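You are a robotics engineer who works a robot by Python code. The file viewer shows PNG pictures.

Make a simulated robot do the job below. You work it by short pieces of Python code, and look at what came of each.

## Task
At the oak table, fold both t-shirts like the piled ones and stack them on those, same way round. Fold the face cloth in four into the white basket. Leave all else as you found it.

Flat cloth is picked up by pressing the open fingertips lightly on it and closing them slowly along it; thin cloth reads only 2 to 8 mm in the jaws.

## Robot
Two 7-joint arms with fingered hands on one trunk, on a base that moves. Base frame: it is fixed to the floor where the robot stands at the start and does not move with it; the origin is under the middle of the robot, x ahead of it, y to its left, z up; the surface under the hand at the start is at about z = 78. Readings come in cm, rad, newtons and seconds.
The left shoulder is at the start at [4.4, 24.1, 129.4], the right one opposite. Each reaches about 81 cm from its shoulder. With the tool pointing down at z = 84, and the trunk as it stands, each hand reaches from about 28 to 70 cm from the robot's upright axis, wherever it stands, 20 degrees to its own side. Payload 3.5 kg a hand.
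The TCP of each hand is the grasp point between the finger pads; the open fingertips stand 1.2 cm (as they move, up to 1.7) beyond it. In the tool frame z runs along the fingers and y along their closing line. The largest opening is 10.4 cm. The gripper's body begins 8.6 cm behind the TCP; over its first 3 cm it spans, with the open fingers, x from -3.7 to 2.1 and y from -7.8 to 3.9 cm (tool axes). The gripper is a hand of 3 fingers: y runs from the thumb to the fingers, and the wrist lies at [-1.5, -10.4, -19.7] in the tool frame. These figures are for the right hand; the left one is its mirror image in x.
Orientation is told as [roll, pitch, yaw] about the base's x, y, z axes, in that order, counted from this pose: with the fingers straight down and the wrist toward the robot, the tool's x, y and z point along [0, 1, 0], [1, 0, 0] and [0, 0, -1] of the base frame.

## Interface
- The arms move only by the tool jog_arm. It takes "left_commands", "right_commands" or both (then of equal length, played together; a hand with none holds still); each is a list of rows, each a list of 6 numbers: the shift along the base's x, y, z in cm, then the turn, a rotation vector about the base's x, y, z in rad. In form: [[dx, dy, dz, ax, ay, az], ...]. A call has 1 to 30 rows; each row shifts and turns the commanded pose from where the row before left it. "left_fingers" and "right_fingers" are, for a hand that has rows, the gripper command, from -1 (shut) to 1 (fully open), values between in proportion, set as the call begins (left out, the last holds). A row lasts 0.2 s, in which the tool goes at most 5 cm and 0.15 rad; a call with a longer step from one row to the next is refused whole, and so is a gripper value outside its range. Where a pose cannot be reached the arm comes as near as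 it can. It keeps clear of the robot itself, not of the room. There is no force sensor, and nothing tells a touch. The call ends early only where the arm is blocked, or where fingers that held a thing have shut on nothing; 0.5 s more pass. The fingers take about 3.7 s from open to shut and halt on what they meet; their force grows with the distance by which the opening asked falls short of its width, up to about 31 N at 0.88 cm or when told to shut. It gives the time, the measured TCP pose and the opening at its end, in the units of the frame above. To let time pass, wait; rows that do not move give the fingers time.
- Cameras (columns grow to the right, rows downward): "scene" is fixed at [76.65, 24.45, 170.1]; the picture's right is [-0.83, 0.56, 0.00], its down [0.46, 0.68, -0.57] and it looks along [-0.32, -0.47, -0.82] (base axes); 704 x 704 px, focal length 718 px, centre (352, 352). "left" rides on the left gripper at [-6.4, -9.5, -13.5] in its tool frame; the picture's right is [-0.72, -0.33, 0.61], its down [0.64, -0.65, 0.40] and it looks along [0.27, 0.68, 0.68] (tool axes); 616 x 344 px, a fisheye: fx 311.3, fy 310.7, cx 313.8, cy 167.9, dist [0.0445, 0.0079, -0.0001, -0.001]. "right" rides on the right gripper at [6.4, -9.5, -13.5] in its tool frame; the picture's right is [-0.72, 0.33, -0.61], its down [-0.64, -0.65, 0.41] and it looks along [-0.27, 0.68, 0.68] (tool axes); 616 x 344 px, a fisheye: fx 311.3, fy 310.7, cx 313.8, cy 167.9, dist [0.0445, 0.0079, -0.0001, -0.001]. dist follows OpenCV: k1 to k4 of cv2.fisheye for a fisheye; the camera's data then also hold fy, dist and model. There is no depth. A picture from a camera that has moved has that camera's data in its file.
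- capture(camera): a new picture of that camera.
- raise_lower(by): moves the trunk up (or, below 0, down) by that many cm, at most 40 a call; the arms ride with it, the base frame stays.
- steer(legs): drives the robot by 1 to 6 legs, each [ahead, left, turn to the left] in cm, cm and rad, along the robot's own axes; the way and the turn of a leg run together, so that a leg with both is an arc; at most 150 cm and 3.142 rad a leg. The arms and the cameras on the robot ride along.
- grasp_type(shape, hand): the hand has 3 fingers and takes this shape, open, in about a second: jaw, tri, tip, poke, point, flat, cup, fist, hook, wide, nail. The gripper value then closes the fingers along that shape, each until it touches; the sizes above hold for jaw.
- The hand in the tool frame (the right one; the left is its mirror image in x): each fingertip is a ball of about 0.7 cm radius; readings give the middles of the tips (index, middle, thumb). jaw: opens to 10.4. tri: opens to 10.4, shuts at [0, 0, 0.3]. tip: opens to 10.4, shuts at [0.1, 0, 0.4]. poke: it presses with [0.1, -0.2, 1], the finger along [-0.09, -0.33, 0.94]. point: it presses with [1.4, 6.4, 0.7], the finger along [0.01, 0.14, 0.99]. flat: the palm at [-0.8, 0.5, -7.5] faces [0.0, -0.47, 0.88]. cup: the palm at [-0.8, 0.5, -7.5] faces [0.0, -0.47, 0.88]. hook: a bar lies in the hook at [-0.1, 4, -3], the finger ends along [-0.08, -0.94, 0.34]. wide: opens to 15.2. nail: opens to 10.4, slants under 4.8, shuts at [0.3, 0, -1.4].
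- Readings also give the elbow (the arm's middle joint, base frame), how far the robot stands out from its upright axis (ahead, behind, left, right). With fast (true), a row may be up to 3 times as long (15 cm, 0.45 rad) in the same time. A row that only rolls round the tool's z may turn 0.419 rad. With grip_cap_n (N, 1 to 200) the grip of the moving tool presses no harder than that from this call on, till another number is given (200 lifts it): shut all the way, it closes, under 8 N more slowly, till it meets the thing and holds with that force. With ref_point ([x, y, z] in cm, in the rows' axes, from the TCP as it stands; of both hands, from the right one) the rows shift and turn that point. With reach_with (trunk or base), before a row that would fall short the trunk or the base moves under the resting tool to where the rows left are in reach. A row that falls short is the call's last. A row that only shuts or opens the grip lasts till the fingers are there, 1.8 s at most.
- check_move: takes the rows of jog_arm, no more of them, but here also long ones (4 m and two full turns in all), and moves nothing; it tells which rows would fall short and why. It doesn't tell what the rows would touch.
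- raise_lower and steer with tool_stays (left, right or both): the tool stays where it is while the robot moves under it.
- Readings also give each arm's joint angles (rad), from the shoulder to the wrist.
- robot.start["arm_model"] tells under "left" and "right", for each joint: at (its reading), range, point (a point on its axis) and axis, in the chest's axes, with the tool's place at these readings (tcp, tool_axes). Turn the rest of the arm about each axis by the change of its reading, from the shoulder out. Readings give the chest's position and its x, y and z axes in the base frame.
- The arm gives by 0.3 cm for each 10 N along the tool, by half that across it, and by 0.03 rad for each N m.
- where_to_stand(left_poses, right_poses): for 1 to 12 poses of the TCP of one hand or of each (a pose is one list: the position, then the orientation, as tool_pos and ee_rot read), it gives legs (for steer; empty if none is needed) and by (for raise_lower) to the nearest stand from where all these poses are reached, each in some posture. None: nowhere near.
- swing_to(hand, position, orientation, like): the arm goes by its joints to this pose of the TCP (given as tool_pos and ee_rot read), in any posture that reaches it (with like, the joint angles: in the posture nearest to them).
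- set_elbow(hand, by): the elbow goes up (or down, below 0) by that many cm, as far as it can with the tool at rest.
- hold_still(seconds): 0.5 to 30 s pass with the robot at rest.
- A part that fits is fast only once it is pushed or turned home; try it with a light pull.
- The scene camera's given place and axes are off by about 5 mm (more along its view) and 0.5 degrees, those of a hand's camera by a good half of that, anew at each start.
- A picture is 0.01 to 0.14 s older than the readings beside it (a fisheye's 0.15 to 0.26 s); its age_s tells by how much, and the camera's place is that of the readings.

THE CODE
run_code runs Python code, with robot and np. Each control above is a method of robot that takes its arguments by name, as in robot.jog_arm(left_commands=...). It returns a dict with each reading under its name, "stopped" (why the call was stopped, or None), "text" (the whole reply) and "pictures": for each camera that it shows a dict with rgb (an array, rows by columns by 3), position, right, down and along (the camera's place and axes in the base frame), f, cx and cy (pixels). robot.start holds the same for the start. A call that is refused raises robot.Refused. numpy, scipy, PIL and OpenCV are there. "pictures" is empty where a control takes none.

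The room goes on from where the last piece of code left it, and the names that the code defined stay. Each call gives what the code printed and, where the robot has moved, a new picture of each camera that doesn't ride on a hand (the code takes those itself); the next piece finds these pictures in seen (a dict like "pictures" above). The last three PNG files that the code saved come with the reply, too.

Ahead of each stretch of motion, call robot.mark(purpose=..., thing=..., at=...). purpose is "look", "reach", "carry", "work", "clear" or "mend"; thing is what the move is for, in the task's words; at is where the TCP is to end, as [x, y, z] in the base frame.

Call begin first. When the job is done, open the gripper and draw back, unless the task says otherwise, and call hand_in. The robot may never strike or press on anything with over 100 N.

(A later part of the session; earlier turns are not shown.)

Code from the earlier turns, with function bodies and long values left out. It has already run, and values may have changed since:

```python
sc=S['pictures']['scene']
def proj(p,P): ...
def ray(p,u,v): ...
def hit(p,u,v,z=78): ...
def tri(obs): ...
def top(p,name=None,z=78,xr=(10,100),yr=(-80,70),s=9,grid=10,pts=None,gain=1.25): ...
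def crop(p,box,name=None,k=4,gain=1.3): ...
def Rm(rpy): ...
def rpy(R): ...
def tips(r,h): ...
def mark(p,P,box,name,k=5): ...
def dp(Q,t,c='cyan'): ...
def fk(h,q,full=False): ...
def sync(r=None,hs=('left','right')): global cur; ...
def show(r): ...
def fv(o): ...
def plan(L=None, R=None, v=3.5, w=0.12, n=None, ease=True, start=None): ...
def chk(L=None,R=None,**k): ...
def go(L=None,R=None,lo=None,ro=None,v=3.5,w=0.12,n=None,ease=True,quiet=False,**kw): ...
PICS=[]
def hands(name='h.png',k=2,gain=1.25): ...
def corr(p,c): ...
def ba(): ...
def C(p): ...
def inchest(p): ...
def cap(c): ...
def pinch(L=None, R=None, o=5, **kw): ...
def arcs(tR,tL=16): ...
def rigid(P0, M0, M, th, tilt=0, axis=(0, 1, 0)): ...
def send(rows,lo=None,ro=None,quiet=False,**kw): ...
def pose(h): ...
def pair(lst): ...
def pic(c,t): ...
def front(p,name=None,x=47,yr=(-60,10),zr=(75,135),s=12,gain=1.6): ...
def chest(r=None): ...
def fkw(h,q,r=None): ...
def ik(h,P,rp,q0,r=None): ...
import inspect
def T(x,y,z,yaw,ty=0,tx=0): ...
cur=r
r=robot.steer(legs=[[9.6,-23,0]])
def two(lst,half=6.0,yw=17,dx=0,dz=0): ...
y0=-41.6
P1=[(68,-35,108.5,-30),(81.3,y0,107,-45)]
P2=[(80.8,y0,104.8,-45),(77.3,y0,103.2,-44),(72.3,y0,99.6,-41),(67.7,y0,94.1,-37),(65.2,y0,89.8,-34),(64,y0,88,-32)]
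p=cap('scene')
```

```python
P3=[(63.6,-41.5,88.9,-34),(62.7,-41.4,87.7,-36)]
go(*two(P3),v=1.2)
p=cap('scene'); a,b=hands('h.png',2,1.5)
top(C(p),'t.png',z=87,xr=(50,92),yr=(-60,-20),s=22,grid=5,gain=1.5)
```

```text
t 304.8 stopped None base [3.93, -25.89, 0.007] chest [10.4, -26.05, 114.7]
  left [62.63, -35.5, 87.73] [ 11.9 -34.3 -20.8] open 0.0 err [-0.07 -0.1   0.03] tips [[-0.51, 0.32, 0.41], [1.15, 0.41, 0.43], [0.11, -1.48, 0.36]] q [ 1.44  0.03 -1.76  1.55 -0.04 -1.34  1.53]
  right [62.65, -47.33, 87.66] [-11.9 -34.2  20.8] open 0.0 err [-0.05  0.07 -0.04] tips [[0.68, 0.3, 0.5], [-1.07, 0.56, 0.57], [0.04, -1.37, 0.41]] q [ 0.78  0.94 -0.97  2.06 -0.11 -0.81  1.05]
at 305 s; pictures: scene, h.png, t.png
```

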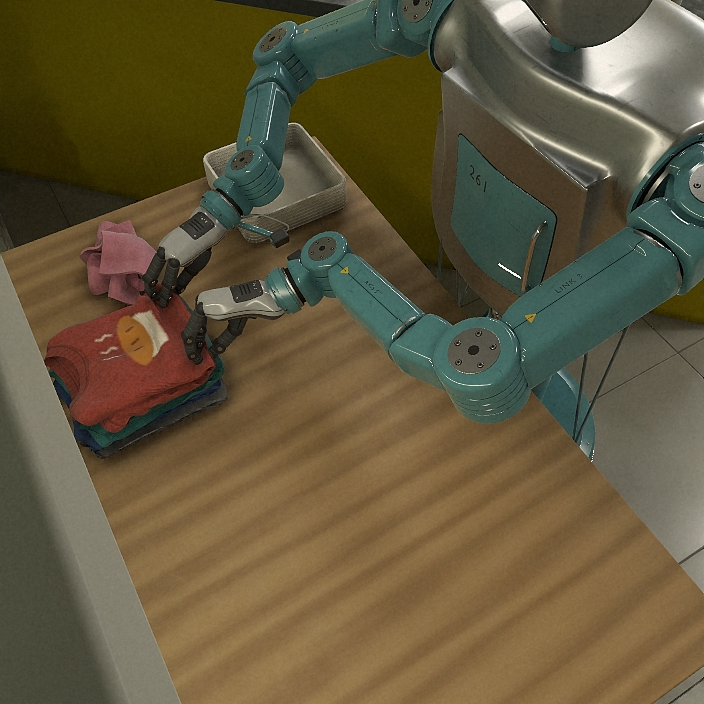

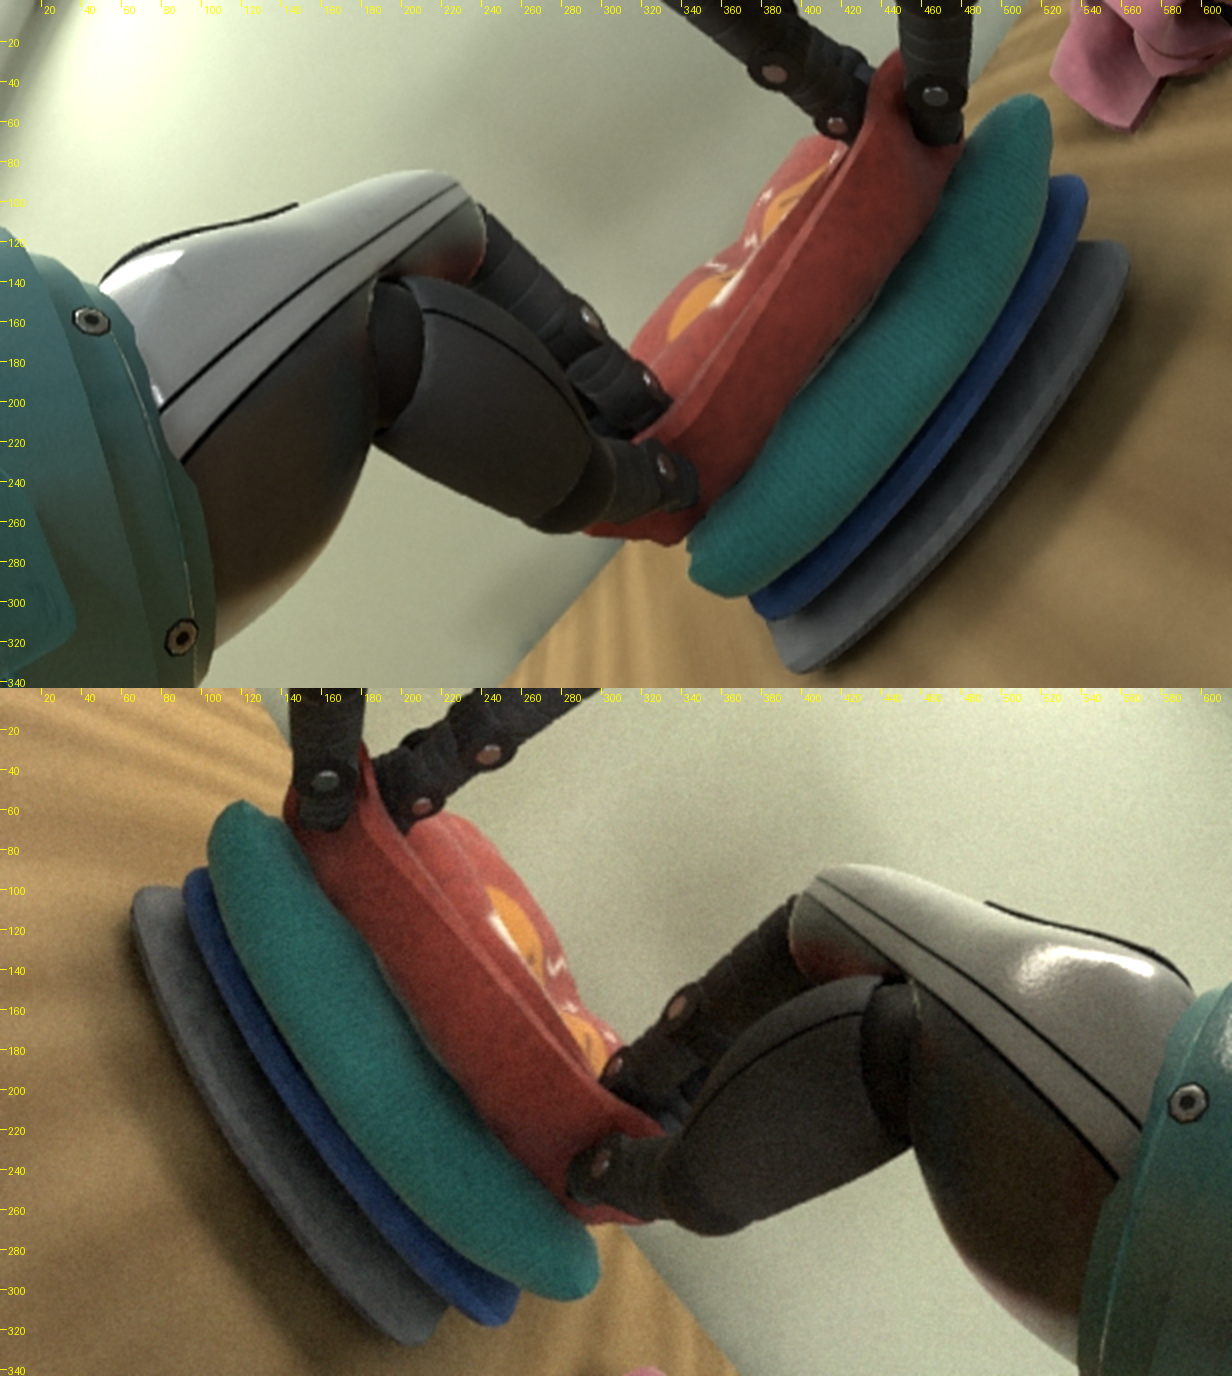

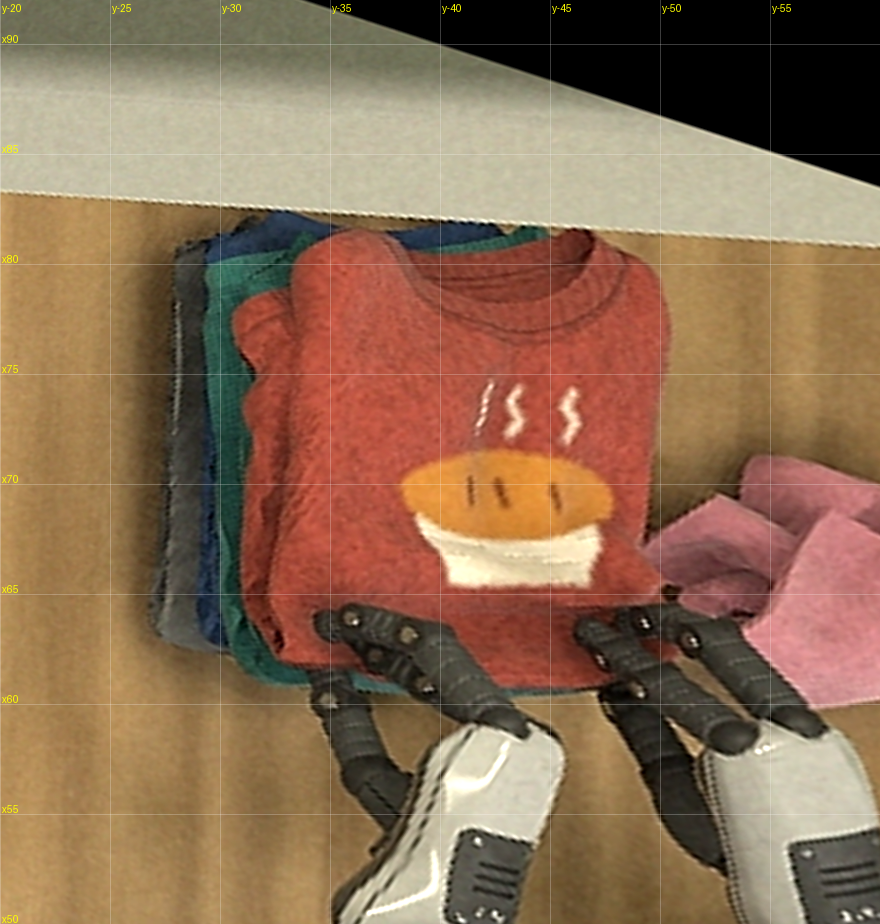

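```python
P4=[(61.7,-41.4,88.0,-33),(60.3,-41.4,87.9,-22),(59.3,-41.4,87.7,-12),(58,-41.4,88.6,-10),(56.5,-41.4,92,-10)]
robot.mark(purpose='clear',thing='red t-shirt',at=[56.5,-35.4,92])
if chk(*two(P4),n=12): go(*two(P4),lo=3.2,ro=3.2,n=12)
p=cap('scene'); a,b=hands('h.png',2,1.5)
top(C(p),'t.png',z=87,xr=(50,92),yr=(-60,-20),s=22,grid=5,gain=1.5)
```

```text
12 rows: every row is in reach
t 307.9 stopped None base [3.93, -25.89, 0.007] chest [10.43, -26.04, 114.62]
  left [56.48, -35.44, 91.95] [  3.   -9.7 -17.4] open 3.39 err [-0.02 -0.04 -0.05] tips [[-0.62, 2.24, 0.37], [1.05, 2.27, 0.3], [-0.06, -2.39, 0.31]] q [ 1.56  0.06 -1.52  1.69  0.58 -1.47  1.31]
  right [56.47, -47.42, 91.99] [-3.  -9.4 17.2] open 3.36 err [-0.03 -0.02 -0.01] tips [[0.61, 2.33, 0.43], [-1.16, 2.24, 0.37], [0.02, -2.47, 0.3]] q [ 1.13  1.03 -1.    2.2   0.72 -1.21  0.81]
at 308 s; pictures: scene, h.png, t.png
```

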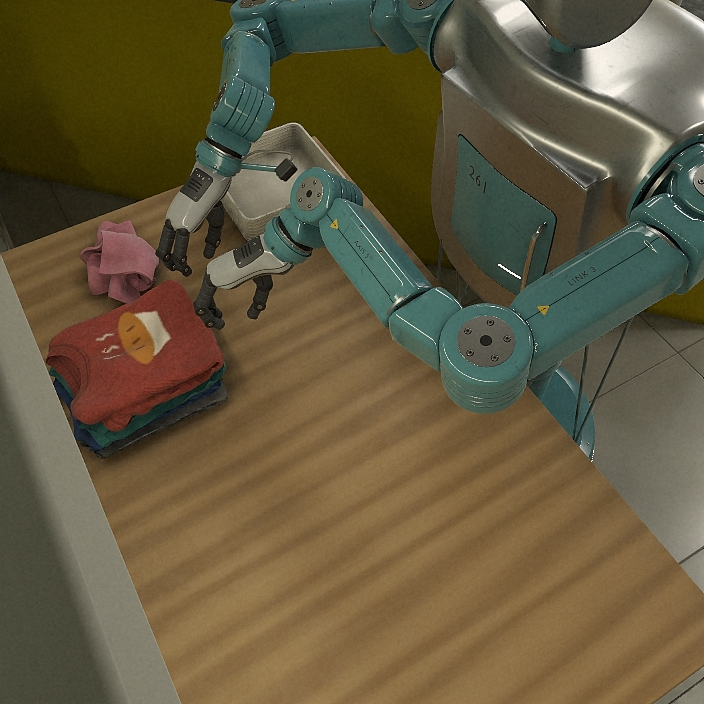

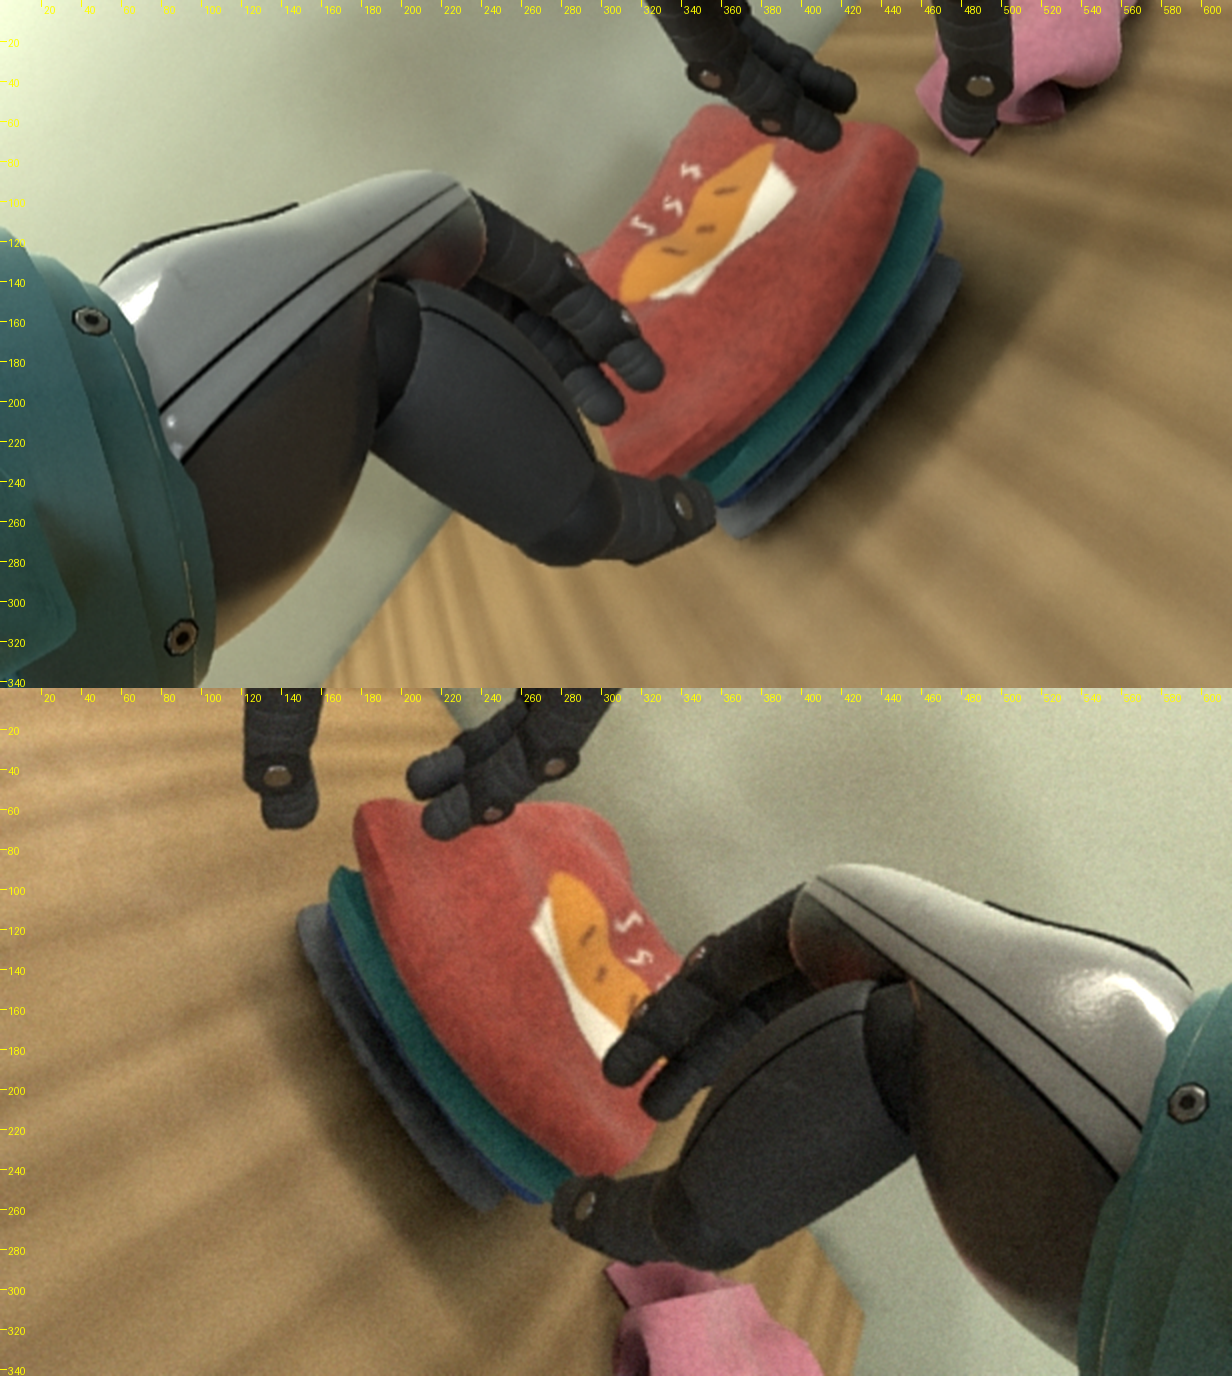

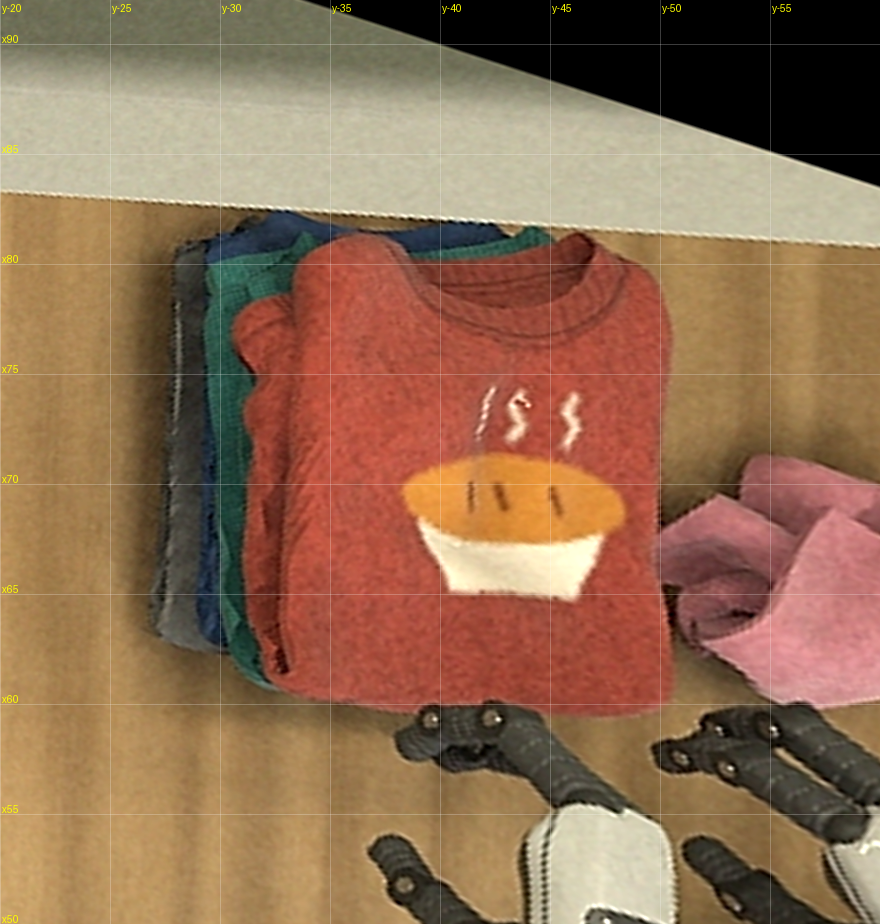

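```python
crop(p,(30,260,250,470),'c.png',k=5,gain=1.6)
crop(sc,(70,205,180,320),'c2.png',k=10,gain=1.6)
crop(p,(70,205,180,320),'c3.png',k=10,gain=1.6)
print(tri([(C(p),163,339),(C(a),398,93)]),tri([(C(p),153,361),(C(a),311,150)]))
```

```text
(array([ 65.96991601, -45.55248821,  84.6150524 ]), [array([ -9.3, -12.3]), array([-0.5, 23.9])]) (array([ 69.07578575, -37.8538753 ,  87.96701773]), [array([-2. , -1.8]), array([0.2, 3.8])])
at 308 s; pictures: c.png, c2.png, c3.png
```

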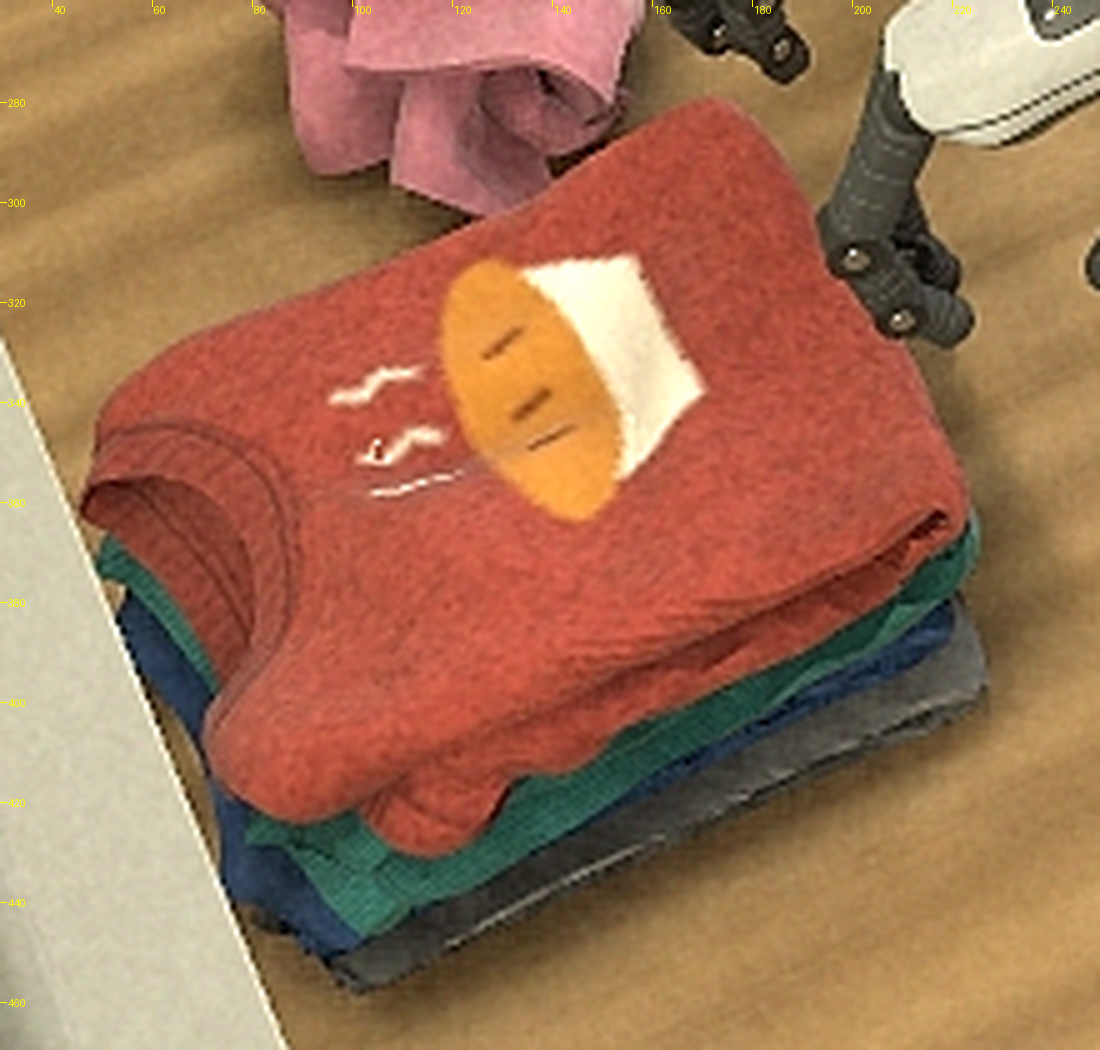

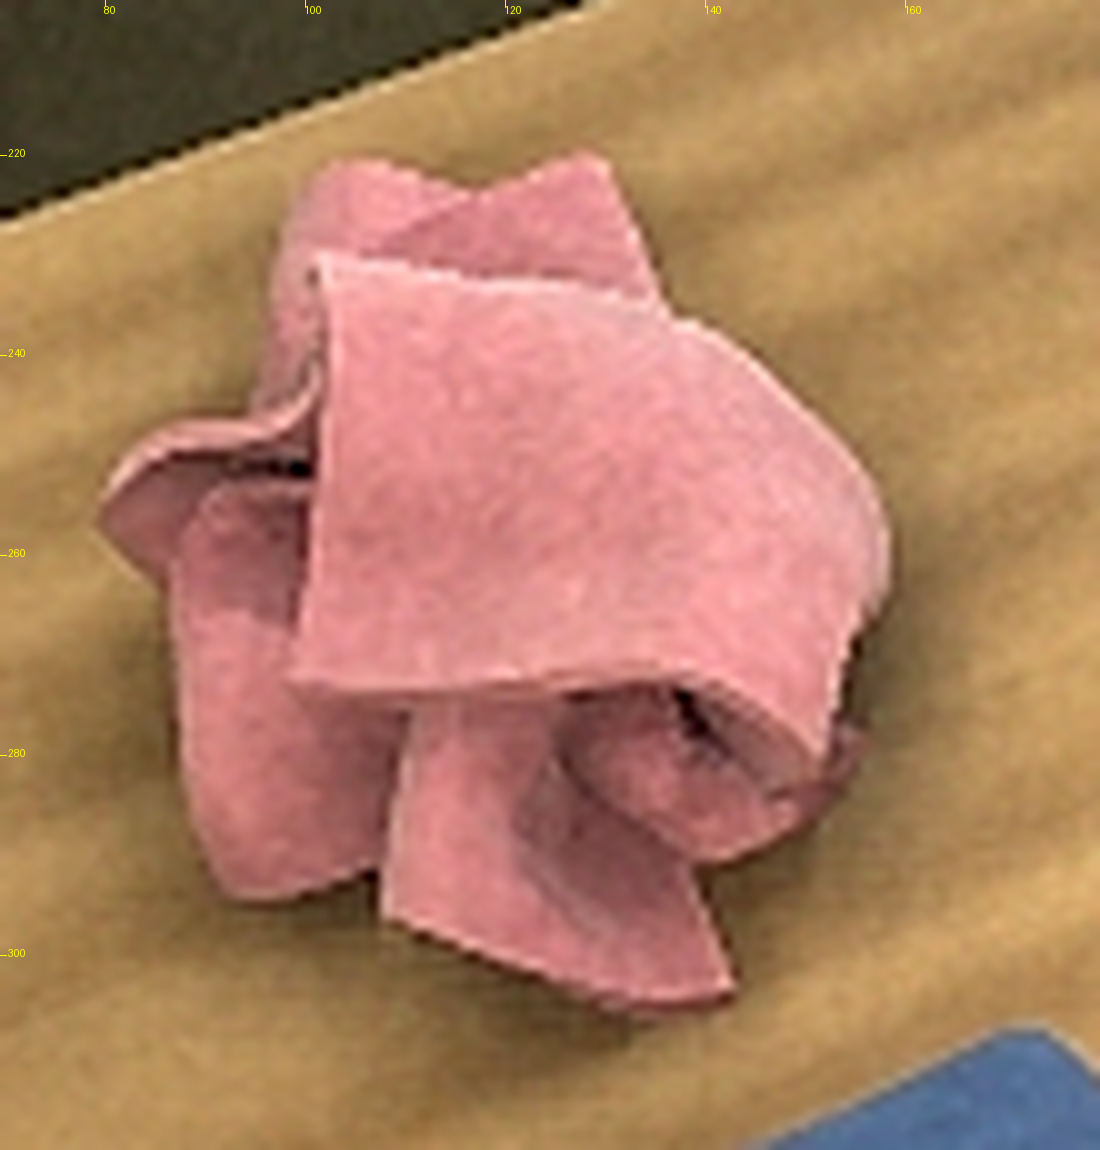

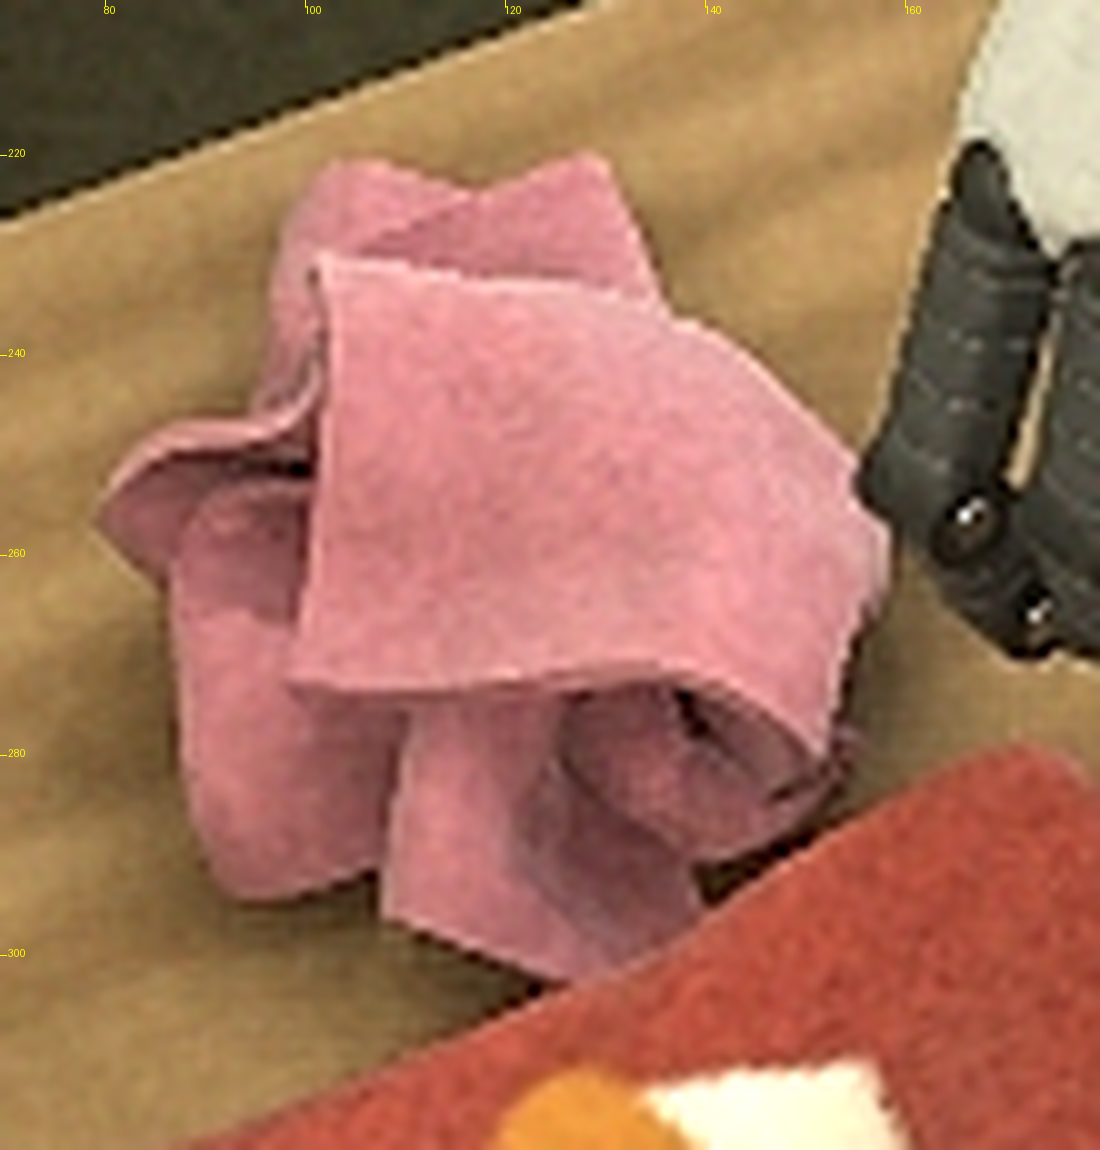

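```python
print(tri([(C(p),170,337),(C(a),348,147),(C(b),265,120)]))
print(tri([(C(p),156,311),(C(a),398,93)]))
print(tri([(C(p),145,363),(C(a),311,151),(C(b),278,93)]))
print(tri([(C(p),126,311),(C(a),386,72)]))
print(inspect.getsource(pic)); 
import builtins
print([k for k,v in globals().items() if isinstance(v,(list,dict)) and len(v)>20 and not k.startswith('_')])
```

```text
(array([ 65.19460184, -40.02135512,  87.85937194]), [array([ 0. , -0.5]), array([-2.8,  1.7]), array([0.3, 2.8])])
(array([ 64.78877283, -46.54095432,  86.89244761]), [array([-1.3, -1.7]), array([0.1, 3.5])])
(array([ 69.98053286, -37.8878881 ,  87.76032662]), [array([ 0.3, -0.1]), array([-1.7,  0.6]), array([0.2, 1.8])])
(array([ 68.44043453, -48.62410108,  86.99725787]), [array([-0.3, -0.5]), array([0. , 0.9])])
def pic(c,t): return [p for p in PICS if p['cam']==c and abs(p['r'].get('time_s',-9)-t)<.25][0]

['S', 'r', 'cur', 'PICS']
at 308 s; pictures: none, as the robot has not moved
```

```python
out=[]
for q in PICS:
    if q['cam']=='scene': continue
    try:
        uv=proj(C(q),np.array([65,-62,82.]))
        d=np.linalg.norm(np.array(q['position'])-[65,-62,82])
        al=np.dot(np.array([65,-62,82.])-q['position'],q['along'])
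        if al>0 and 30<uv[0]<590 and 25<uv[1]<320 and d<50: out.append((q['cam'],q['r'].get('time_s'),uv.round(),round(d)))
    except Exception as e: pass
print(out)
top(C(sc),'t.png',z=86.5,xr=(10,55),yr=(-88,-43),s=20,grid=5,gain=1.3)
top(C(sc),'t2.png',z=81,xr=(48,83),yr=(-82,-47),s=24,grid=5,gain=1.3)
crop(b,(260,230,460,344),'c.png',k=6,gain=1.4)
```

```text
[('right', 106.8, array([282.,  31.]), 38)]
at 308 s; pictures: t.png, t2.png, c.png
```

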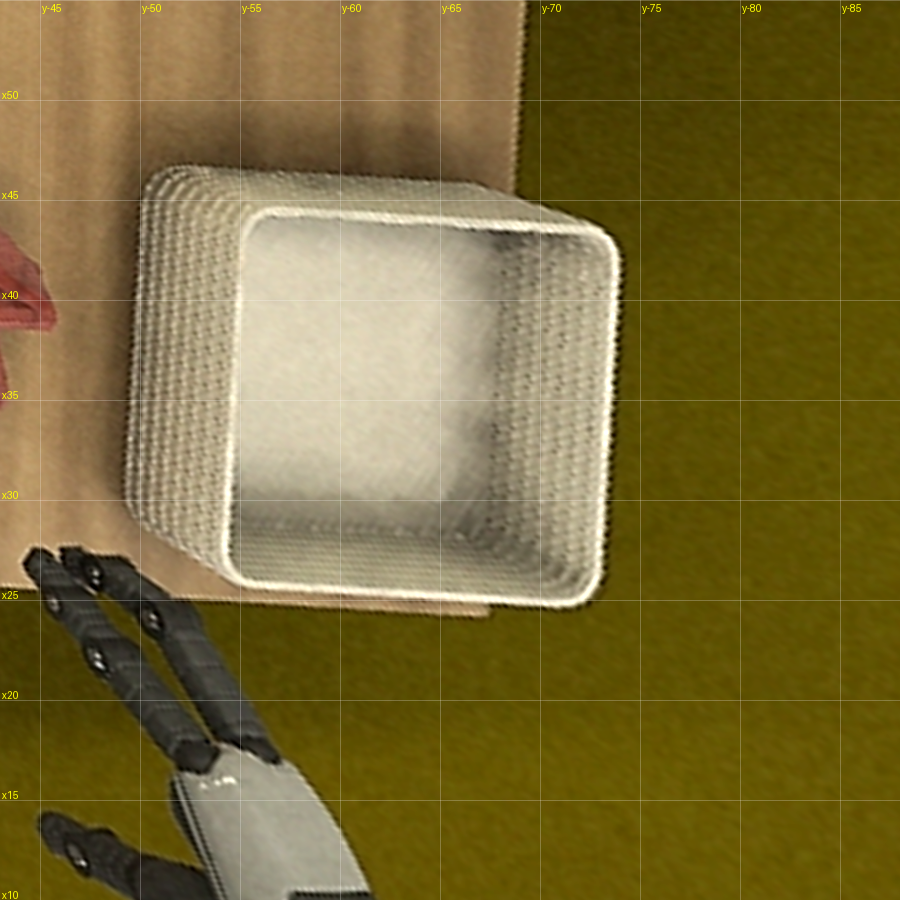

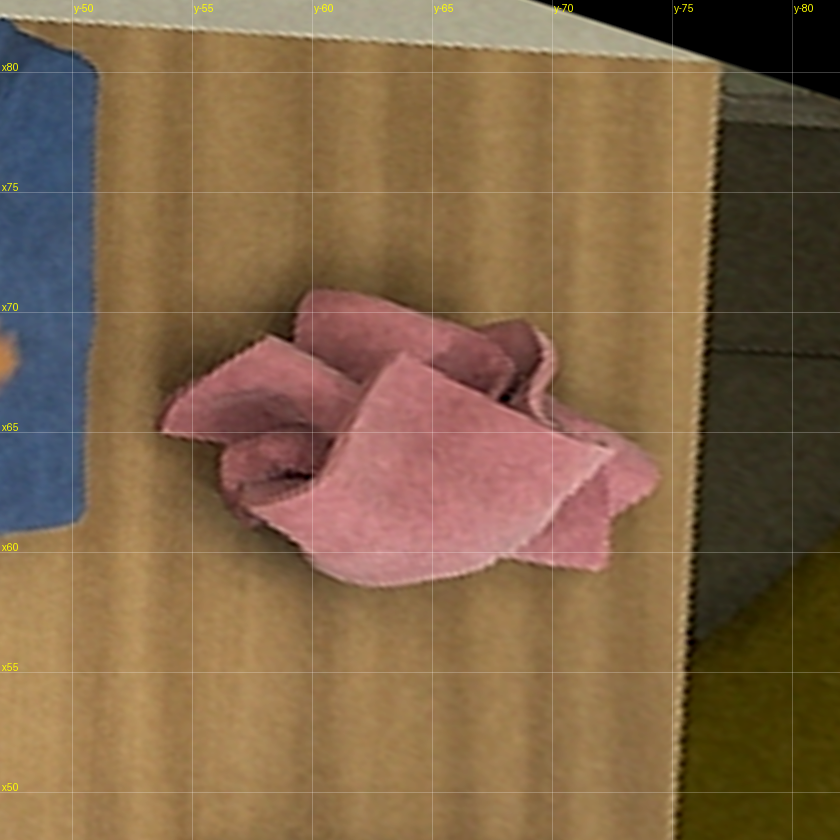

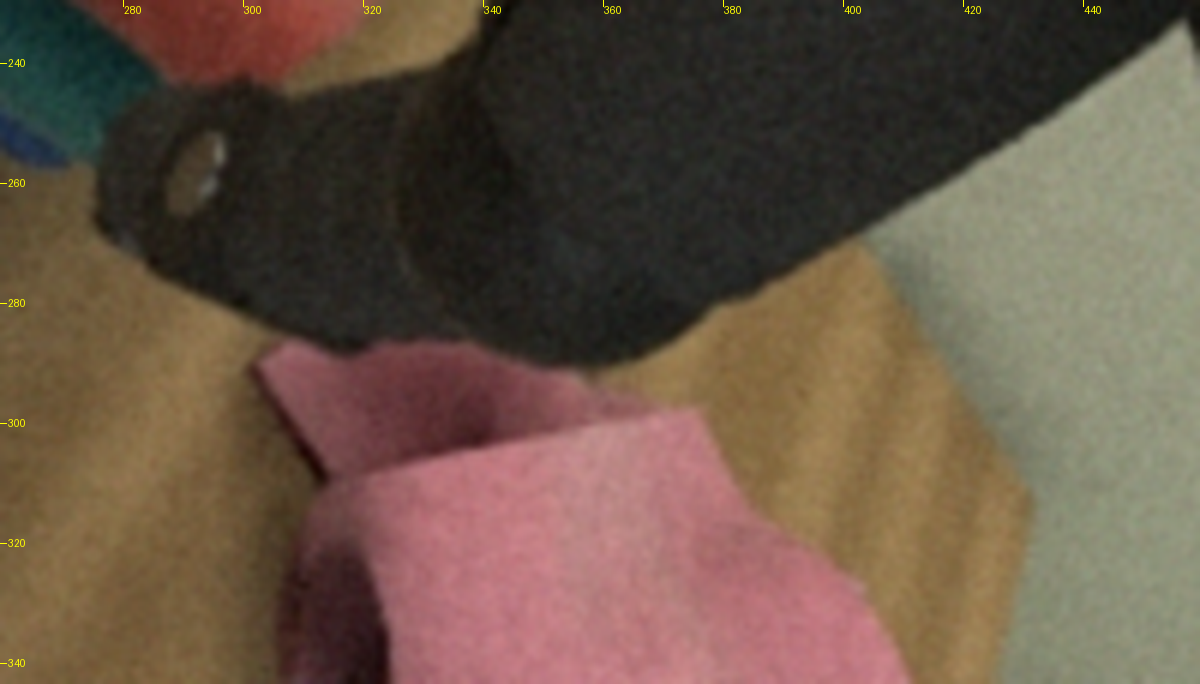

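```python
print('top corner',tri([(C(sc),98.5,272.5),(C(b),376,297.5)]))
print('low corner',tri([(C(sc),143,303.5),(C(b),301,291)]))
print('edge bend',tri([(C(sc),151,280),(C(b),314,310)]))
for z in (82,83,84,85): print(z,hit(C(sc),101,230.5,z).round(1),hit(C(sc),135,271,z).round(1),hit(C(sc),108,296,z-3).round(1))
q=pic('right',106.8); crop(q,(220,0,360,90),'c.png',k=8,gain=1.4)
q2=[x for x in PICS if x['cam']=='left'][-2]; print(q2['r'].get('time_s')); crop(q2,(480,0,616,90),'c2.png',k=8,gain=1.4)
```

```text
top corner (array([ 68.54611701, -61.9524905 ,  83.11560862]), [array([-0.7, -1.3]), array([-1.9, -0.5])])
low corner (array([ 64.69067886, -55.84747723,  78.61216061]), [array([-0.3, -0.3]), array([-0.6, -0.1])])
edge bend (array([ 61.96124943, -56.90320154,  81.52246235]), [array([0.3, 0.3]), array([0.5, 0.2])])
82 [ 64.5 -71.4  82. ] [ 63.4 -59.7  82. ] [ 68.8 -60.1  79. ]
83 [ 64.6 -70.3  83. ] [ 63.6 -58.8  83. ] [ 68.9 -59.1  80. ]
84 [ 64.7 -69.2  84. ] [ 63.7 -57.8  84. ] [ 69.  -58.2  81. ]
85 [ 64.9 -68.1  85. ] [ 63.9 -56.9  85. ] [ 69.1 -57.3  82. ]
304.8
at 308 s; pictures: c.png, c2.png
```

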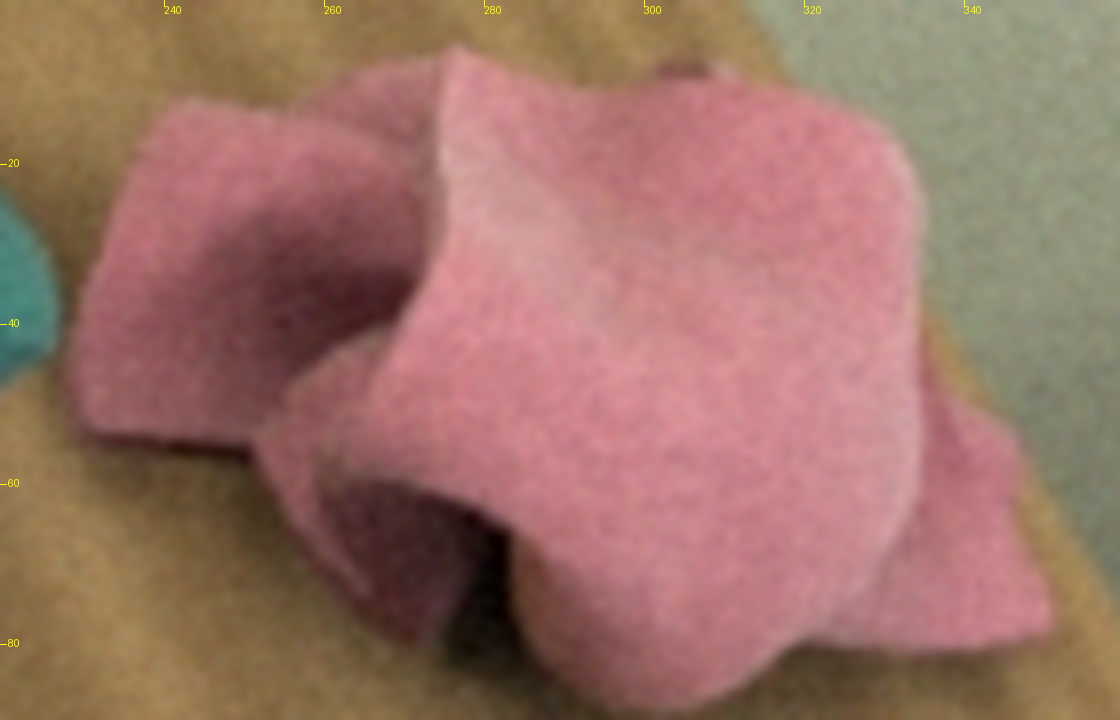

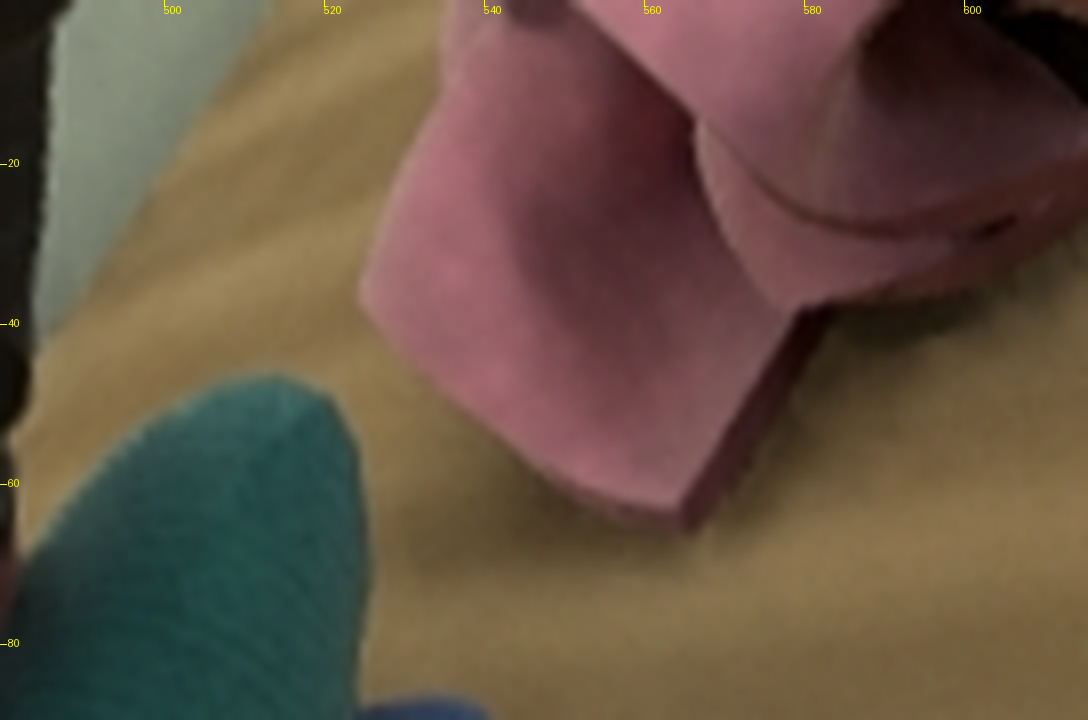

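```python
WR=[T(60,-55,92,15,0),T(68,-62,88,13,12)]
WL=[T(52,-28,94,-25,-12),T(47,-18,97,-35,-15)]
if chk(WL+[WL[-1]],WR+[T(67.3,-62.2,82.6,13,18)]):
    robot.mark(purpose='reach',thing='face cloth',at=[67.3,-62.2,82.6])
    go(WL,WR,lo=4,ro=4); print(cur['left_elbow'],cur['right_elbow'])
p=cap('scene'); a,b=hands('h.png',2,1.3)
crop(b,(160,120,440,344),'c.png',k=5,gain=1.3)
```

```text
9 rows: every row is in reach
t 310.1 stopped None base [3.93, -25.89, 0.007] chest [10.44, -26.05, 114.58]
  left [46.96, -18.05, 97.03] [  8.7 -12.5 -36.2] open 4.06 err [-0.04 -0.05  0.03] tips [[-0.62, 2.66, 0.45], [1.05, 2.71, 0.22], [0.01, -2.84, 0.29]] q [ 1.64  0.77 -1.47  2.5   0.71 -1.38  1.1 ]
  right [67.91, -62.04, 87.94] [ 2.8 11.7 13.4] open 4.0 err [-0.09 -0.04 -0.06] tips [[0.65, 2.66, 0.43], [-1.08, 2.72, 0.46], [0.02, -2.84, 0.29]] q [ 1.38  0.78 -1.02  1.09  1.25 -1.24  0.01]
[35.7, 17.2, 112.0] [34.7, -69.4, 107.11]
at 310 s; pictures: scene, h.png, c.png
```

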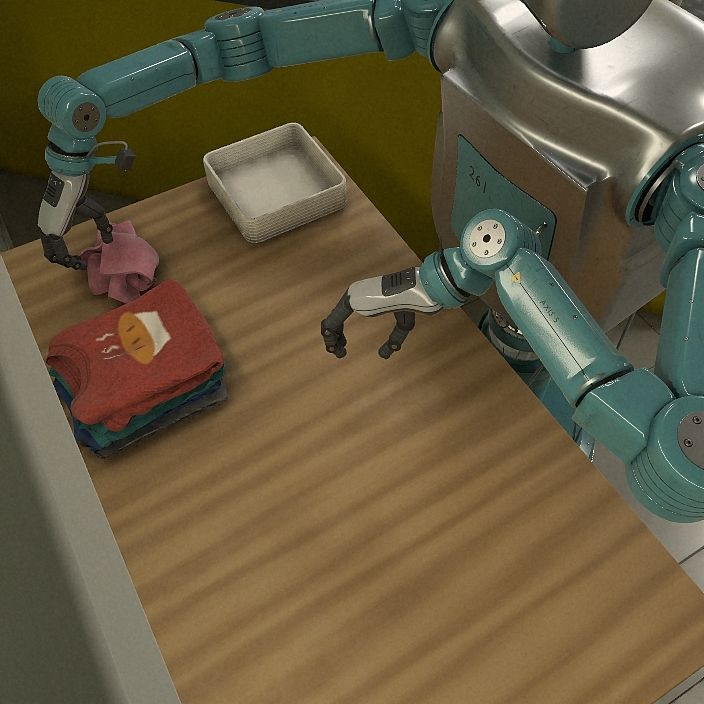

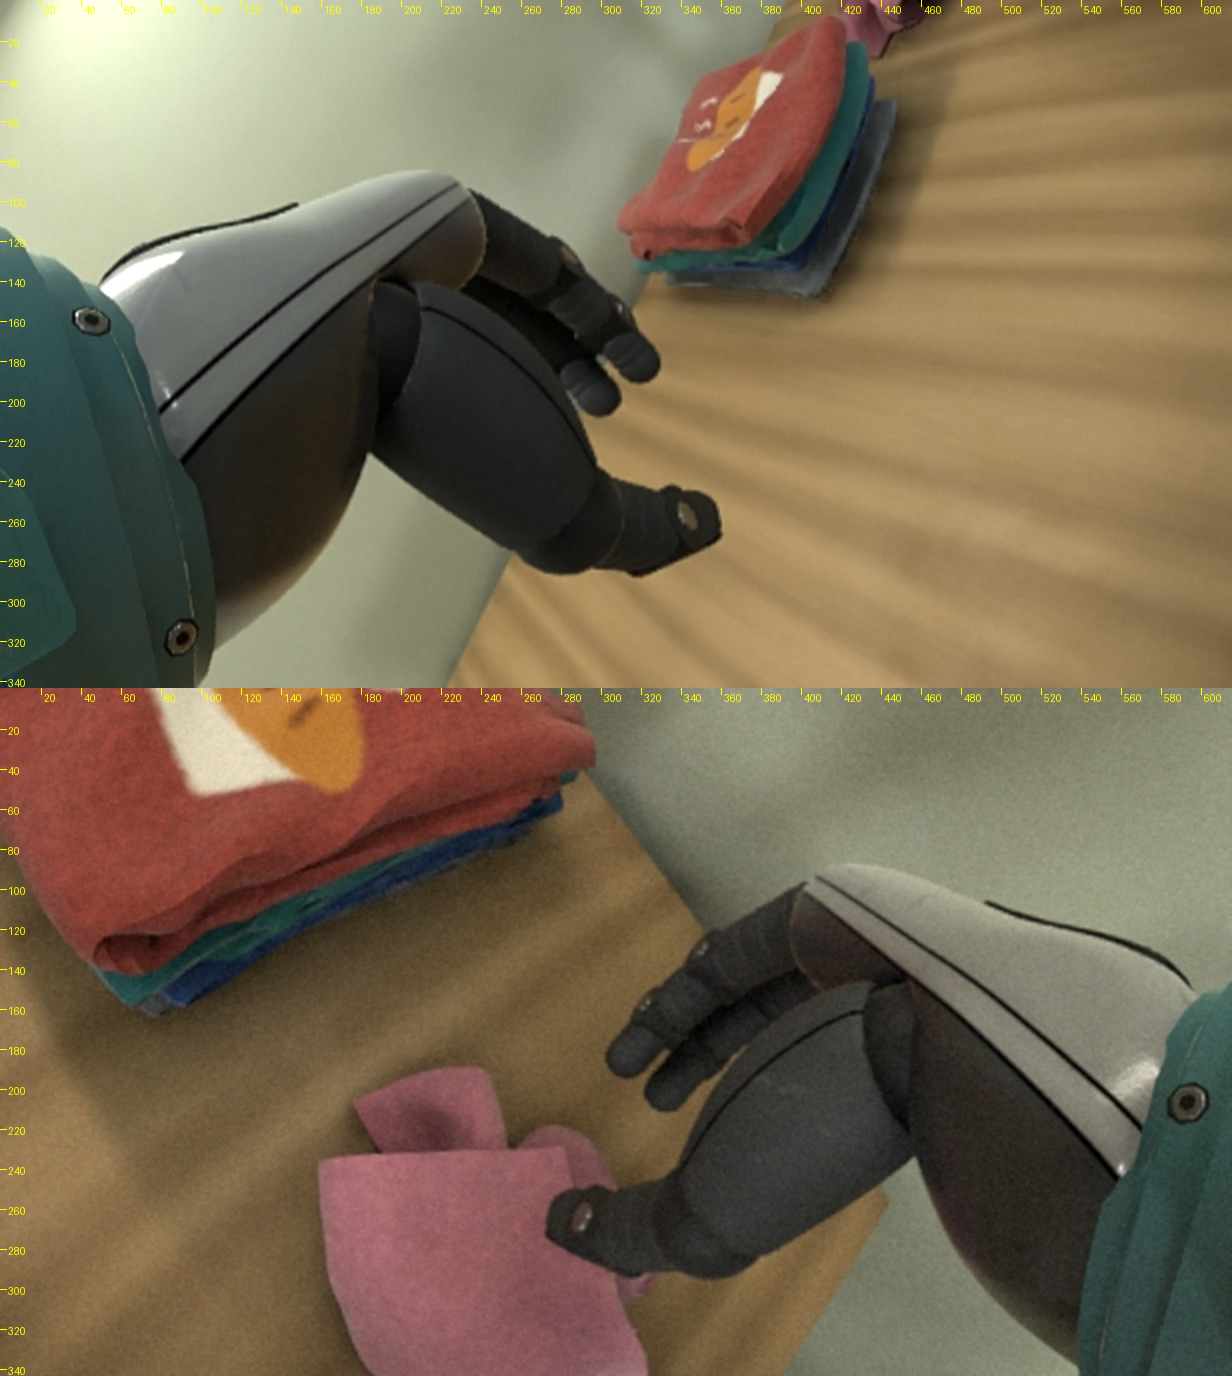

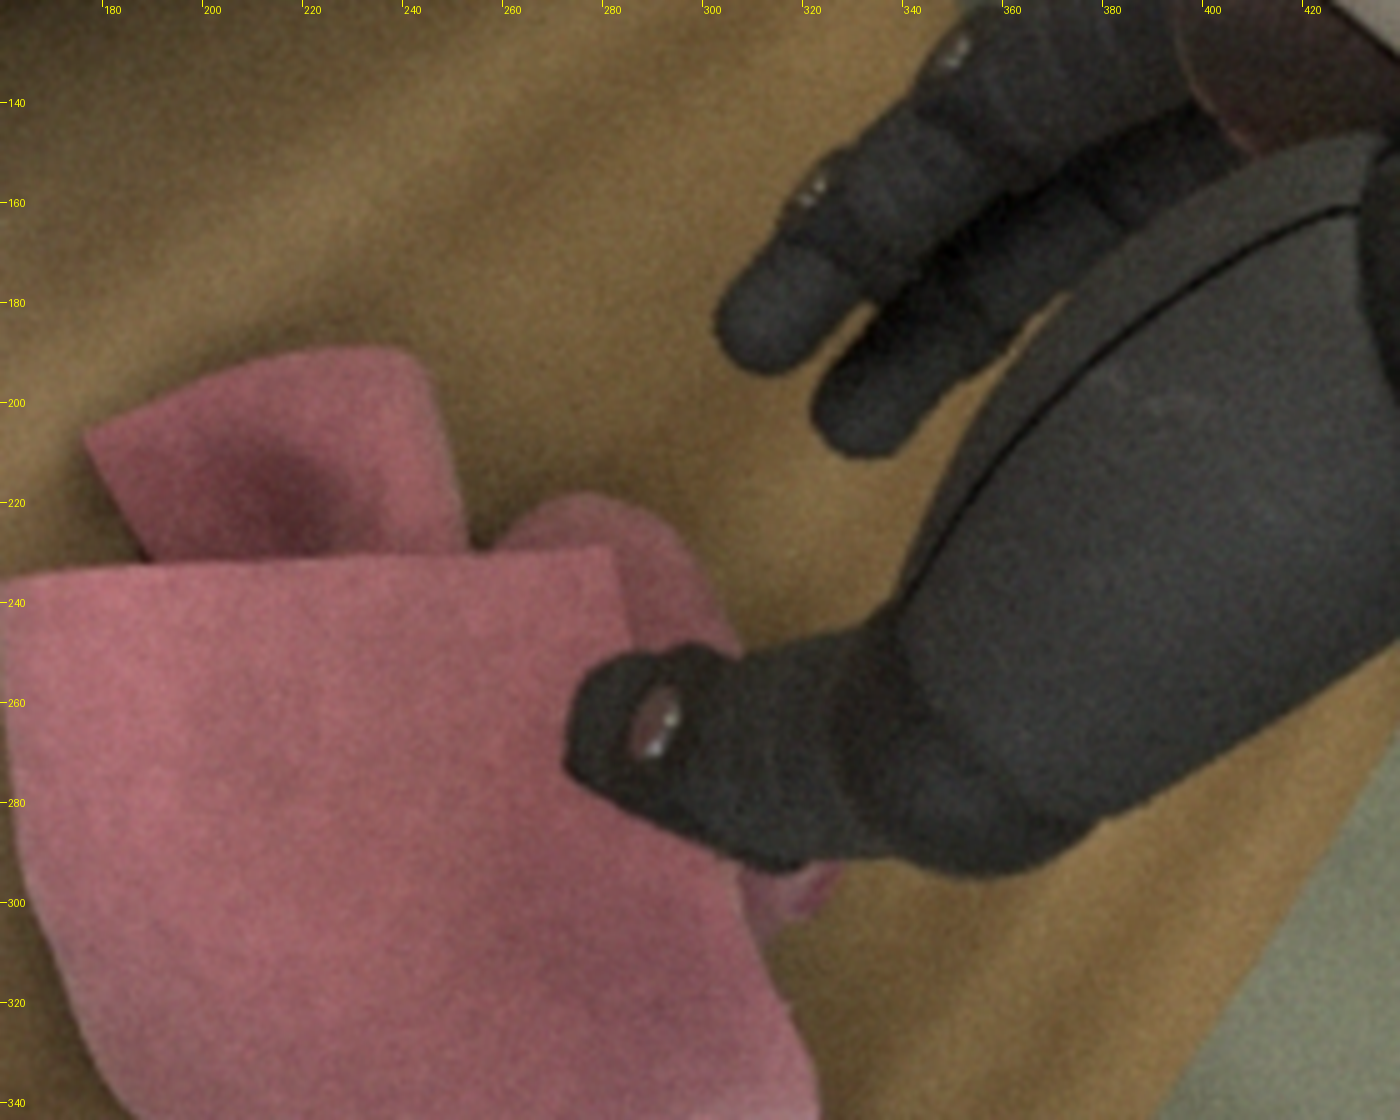

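```python
print('A',tri([(C(sc),98.5,272.5),(C(b),282,229)]))
print('B',tri([(C(sc),143,303.5),(C(b),176.5,206)]))
print('roll end',tri([(C(sc),93,292),(C(b),283,220)]))
print('fold by B',tri([(C(sc),108,296),(C(b),243,191)]))
print('edge',tri([(C(sc),151,280),(C(b),159,236)]))
for z in (82,83,84): print(z,hit(C(b),240,231,z).round(1),hit(C(sc),120,273,z).round(1))
WR=[T(68.6,-61.9,85.5,13,22),T(68.2,-62,83.4,13,28)]
chk(None,WR+[T(66.8,-62.3,82.7,13,28)])
```

```text
A (array([ 68.68021132, -62.20697197,  82.75112408]), [array([-1.4, -0.4]), array([-3.1,  0.5])])
B (array([ 64.82175037, -55.94327307,  78.4973014 ]), [array([-1.1,  0.1]), array([-2. ,  0.8])])
roll end (array([ 70.77719742, -62.44834228,  79.06427084]), [array([-1.9, -0.5]), array([-3.6,  0.6])])
fold by B (array([ 69.10725831, -58.39177439,  80.91039002]), [array([-0.9, -0.1]), array([-1.7,  0.4])])
edge (array([ 62.05576752, -57.02220944,  81.50865457]), [array([-0.6,  0.1]), array([-1.2,  0.6])])
82 [ 66.6 -60.4  82. ] [ 65.6 -60.7  82. ]
83 [ 66.3 -60.3  83. ] [ 65.7 -59.7  83. ]
84 [ 66.  -60.2  84. ] [ 65.8 -58.8  84. ]
5 rows: right hand would fall short: row 4 (row 4: the arm is stretched; short by 0.8 cm and 0.035 rad; another posture of the arm reaches the last pose; with reach_with the robot looks for a place from which the rows are in reach)
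at 310 s; pictures: scene
```

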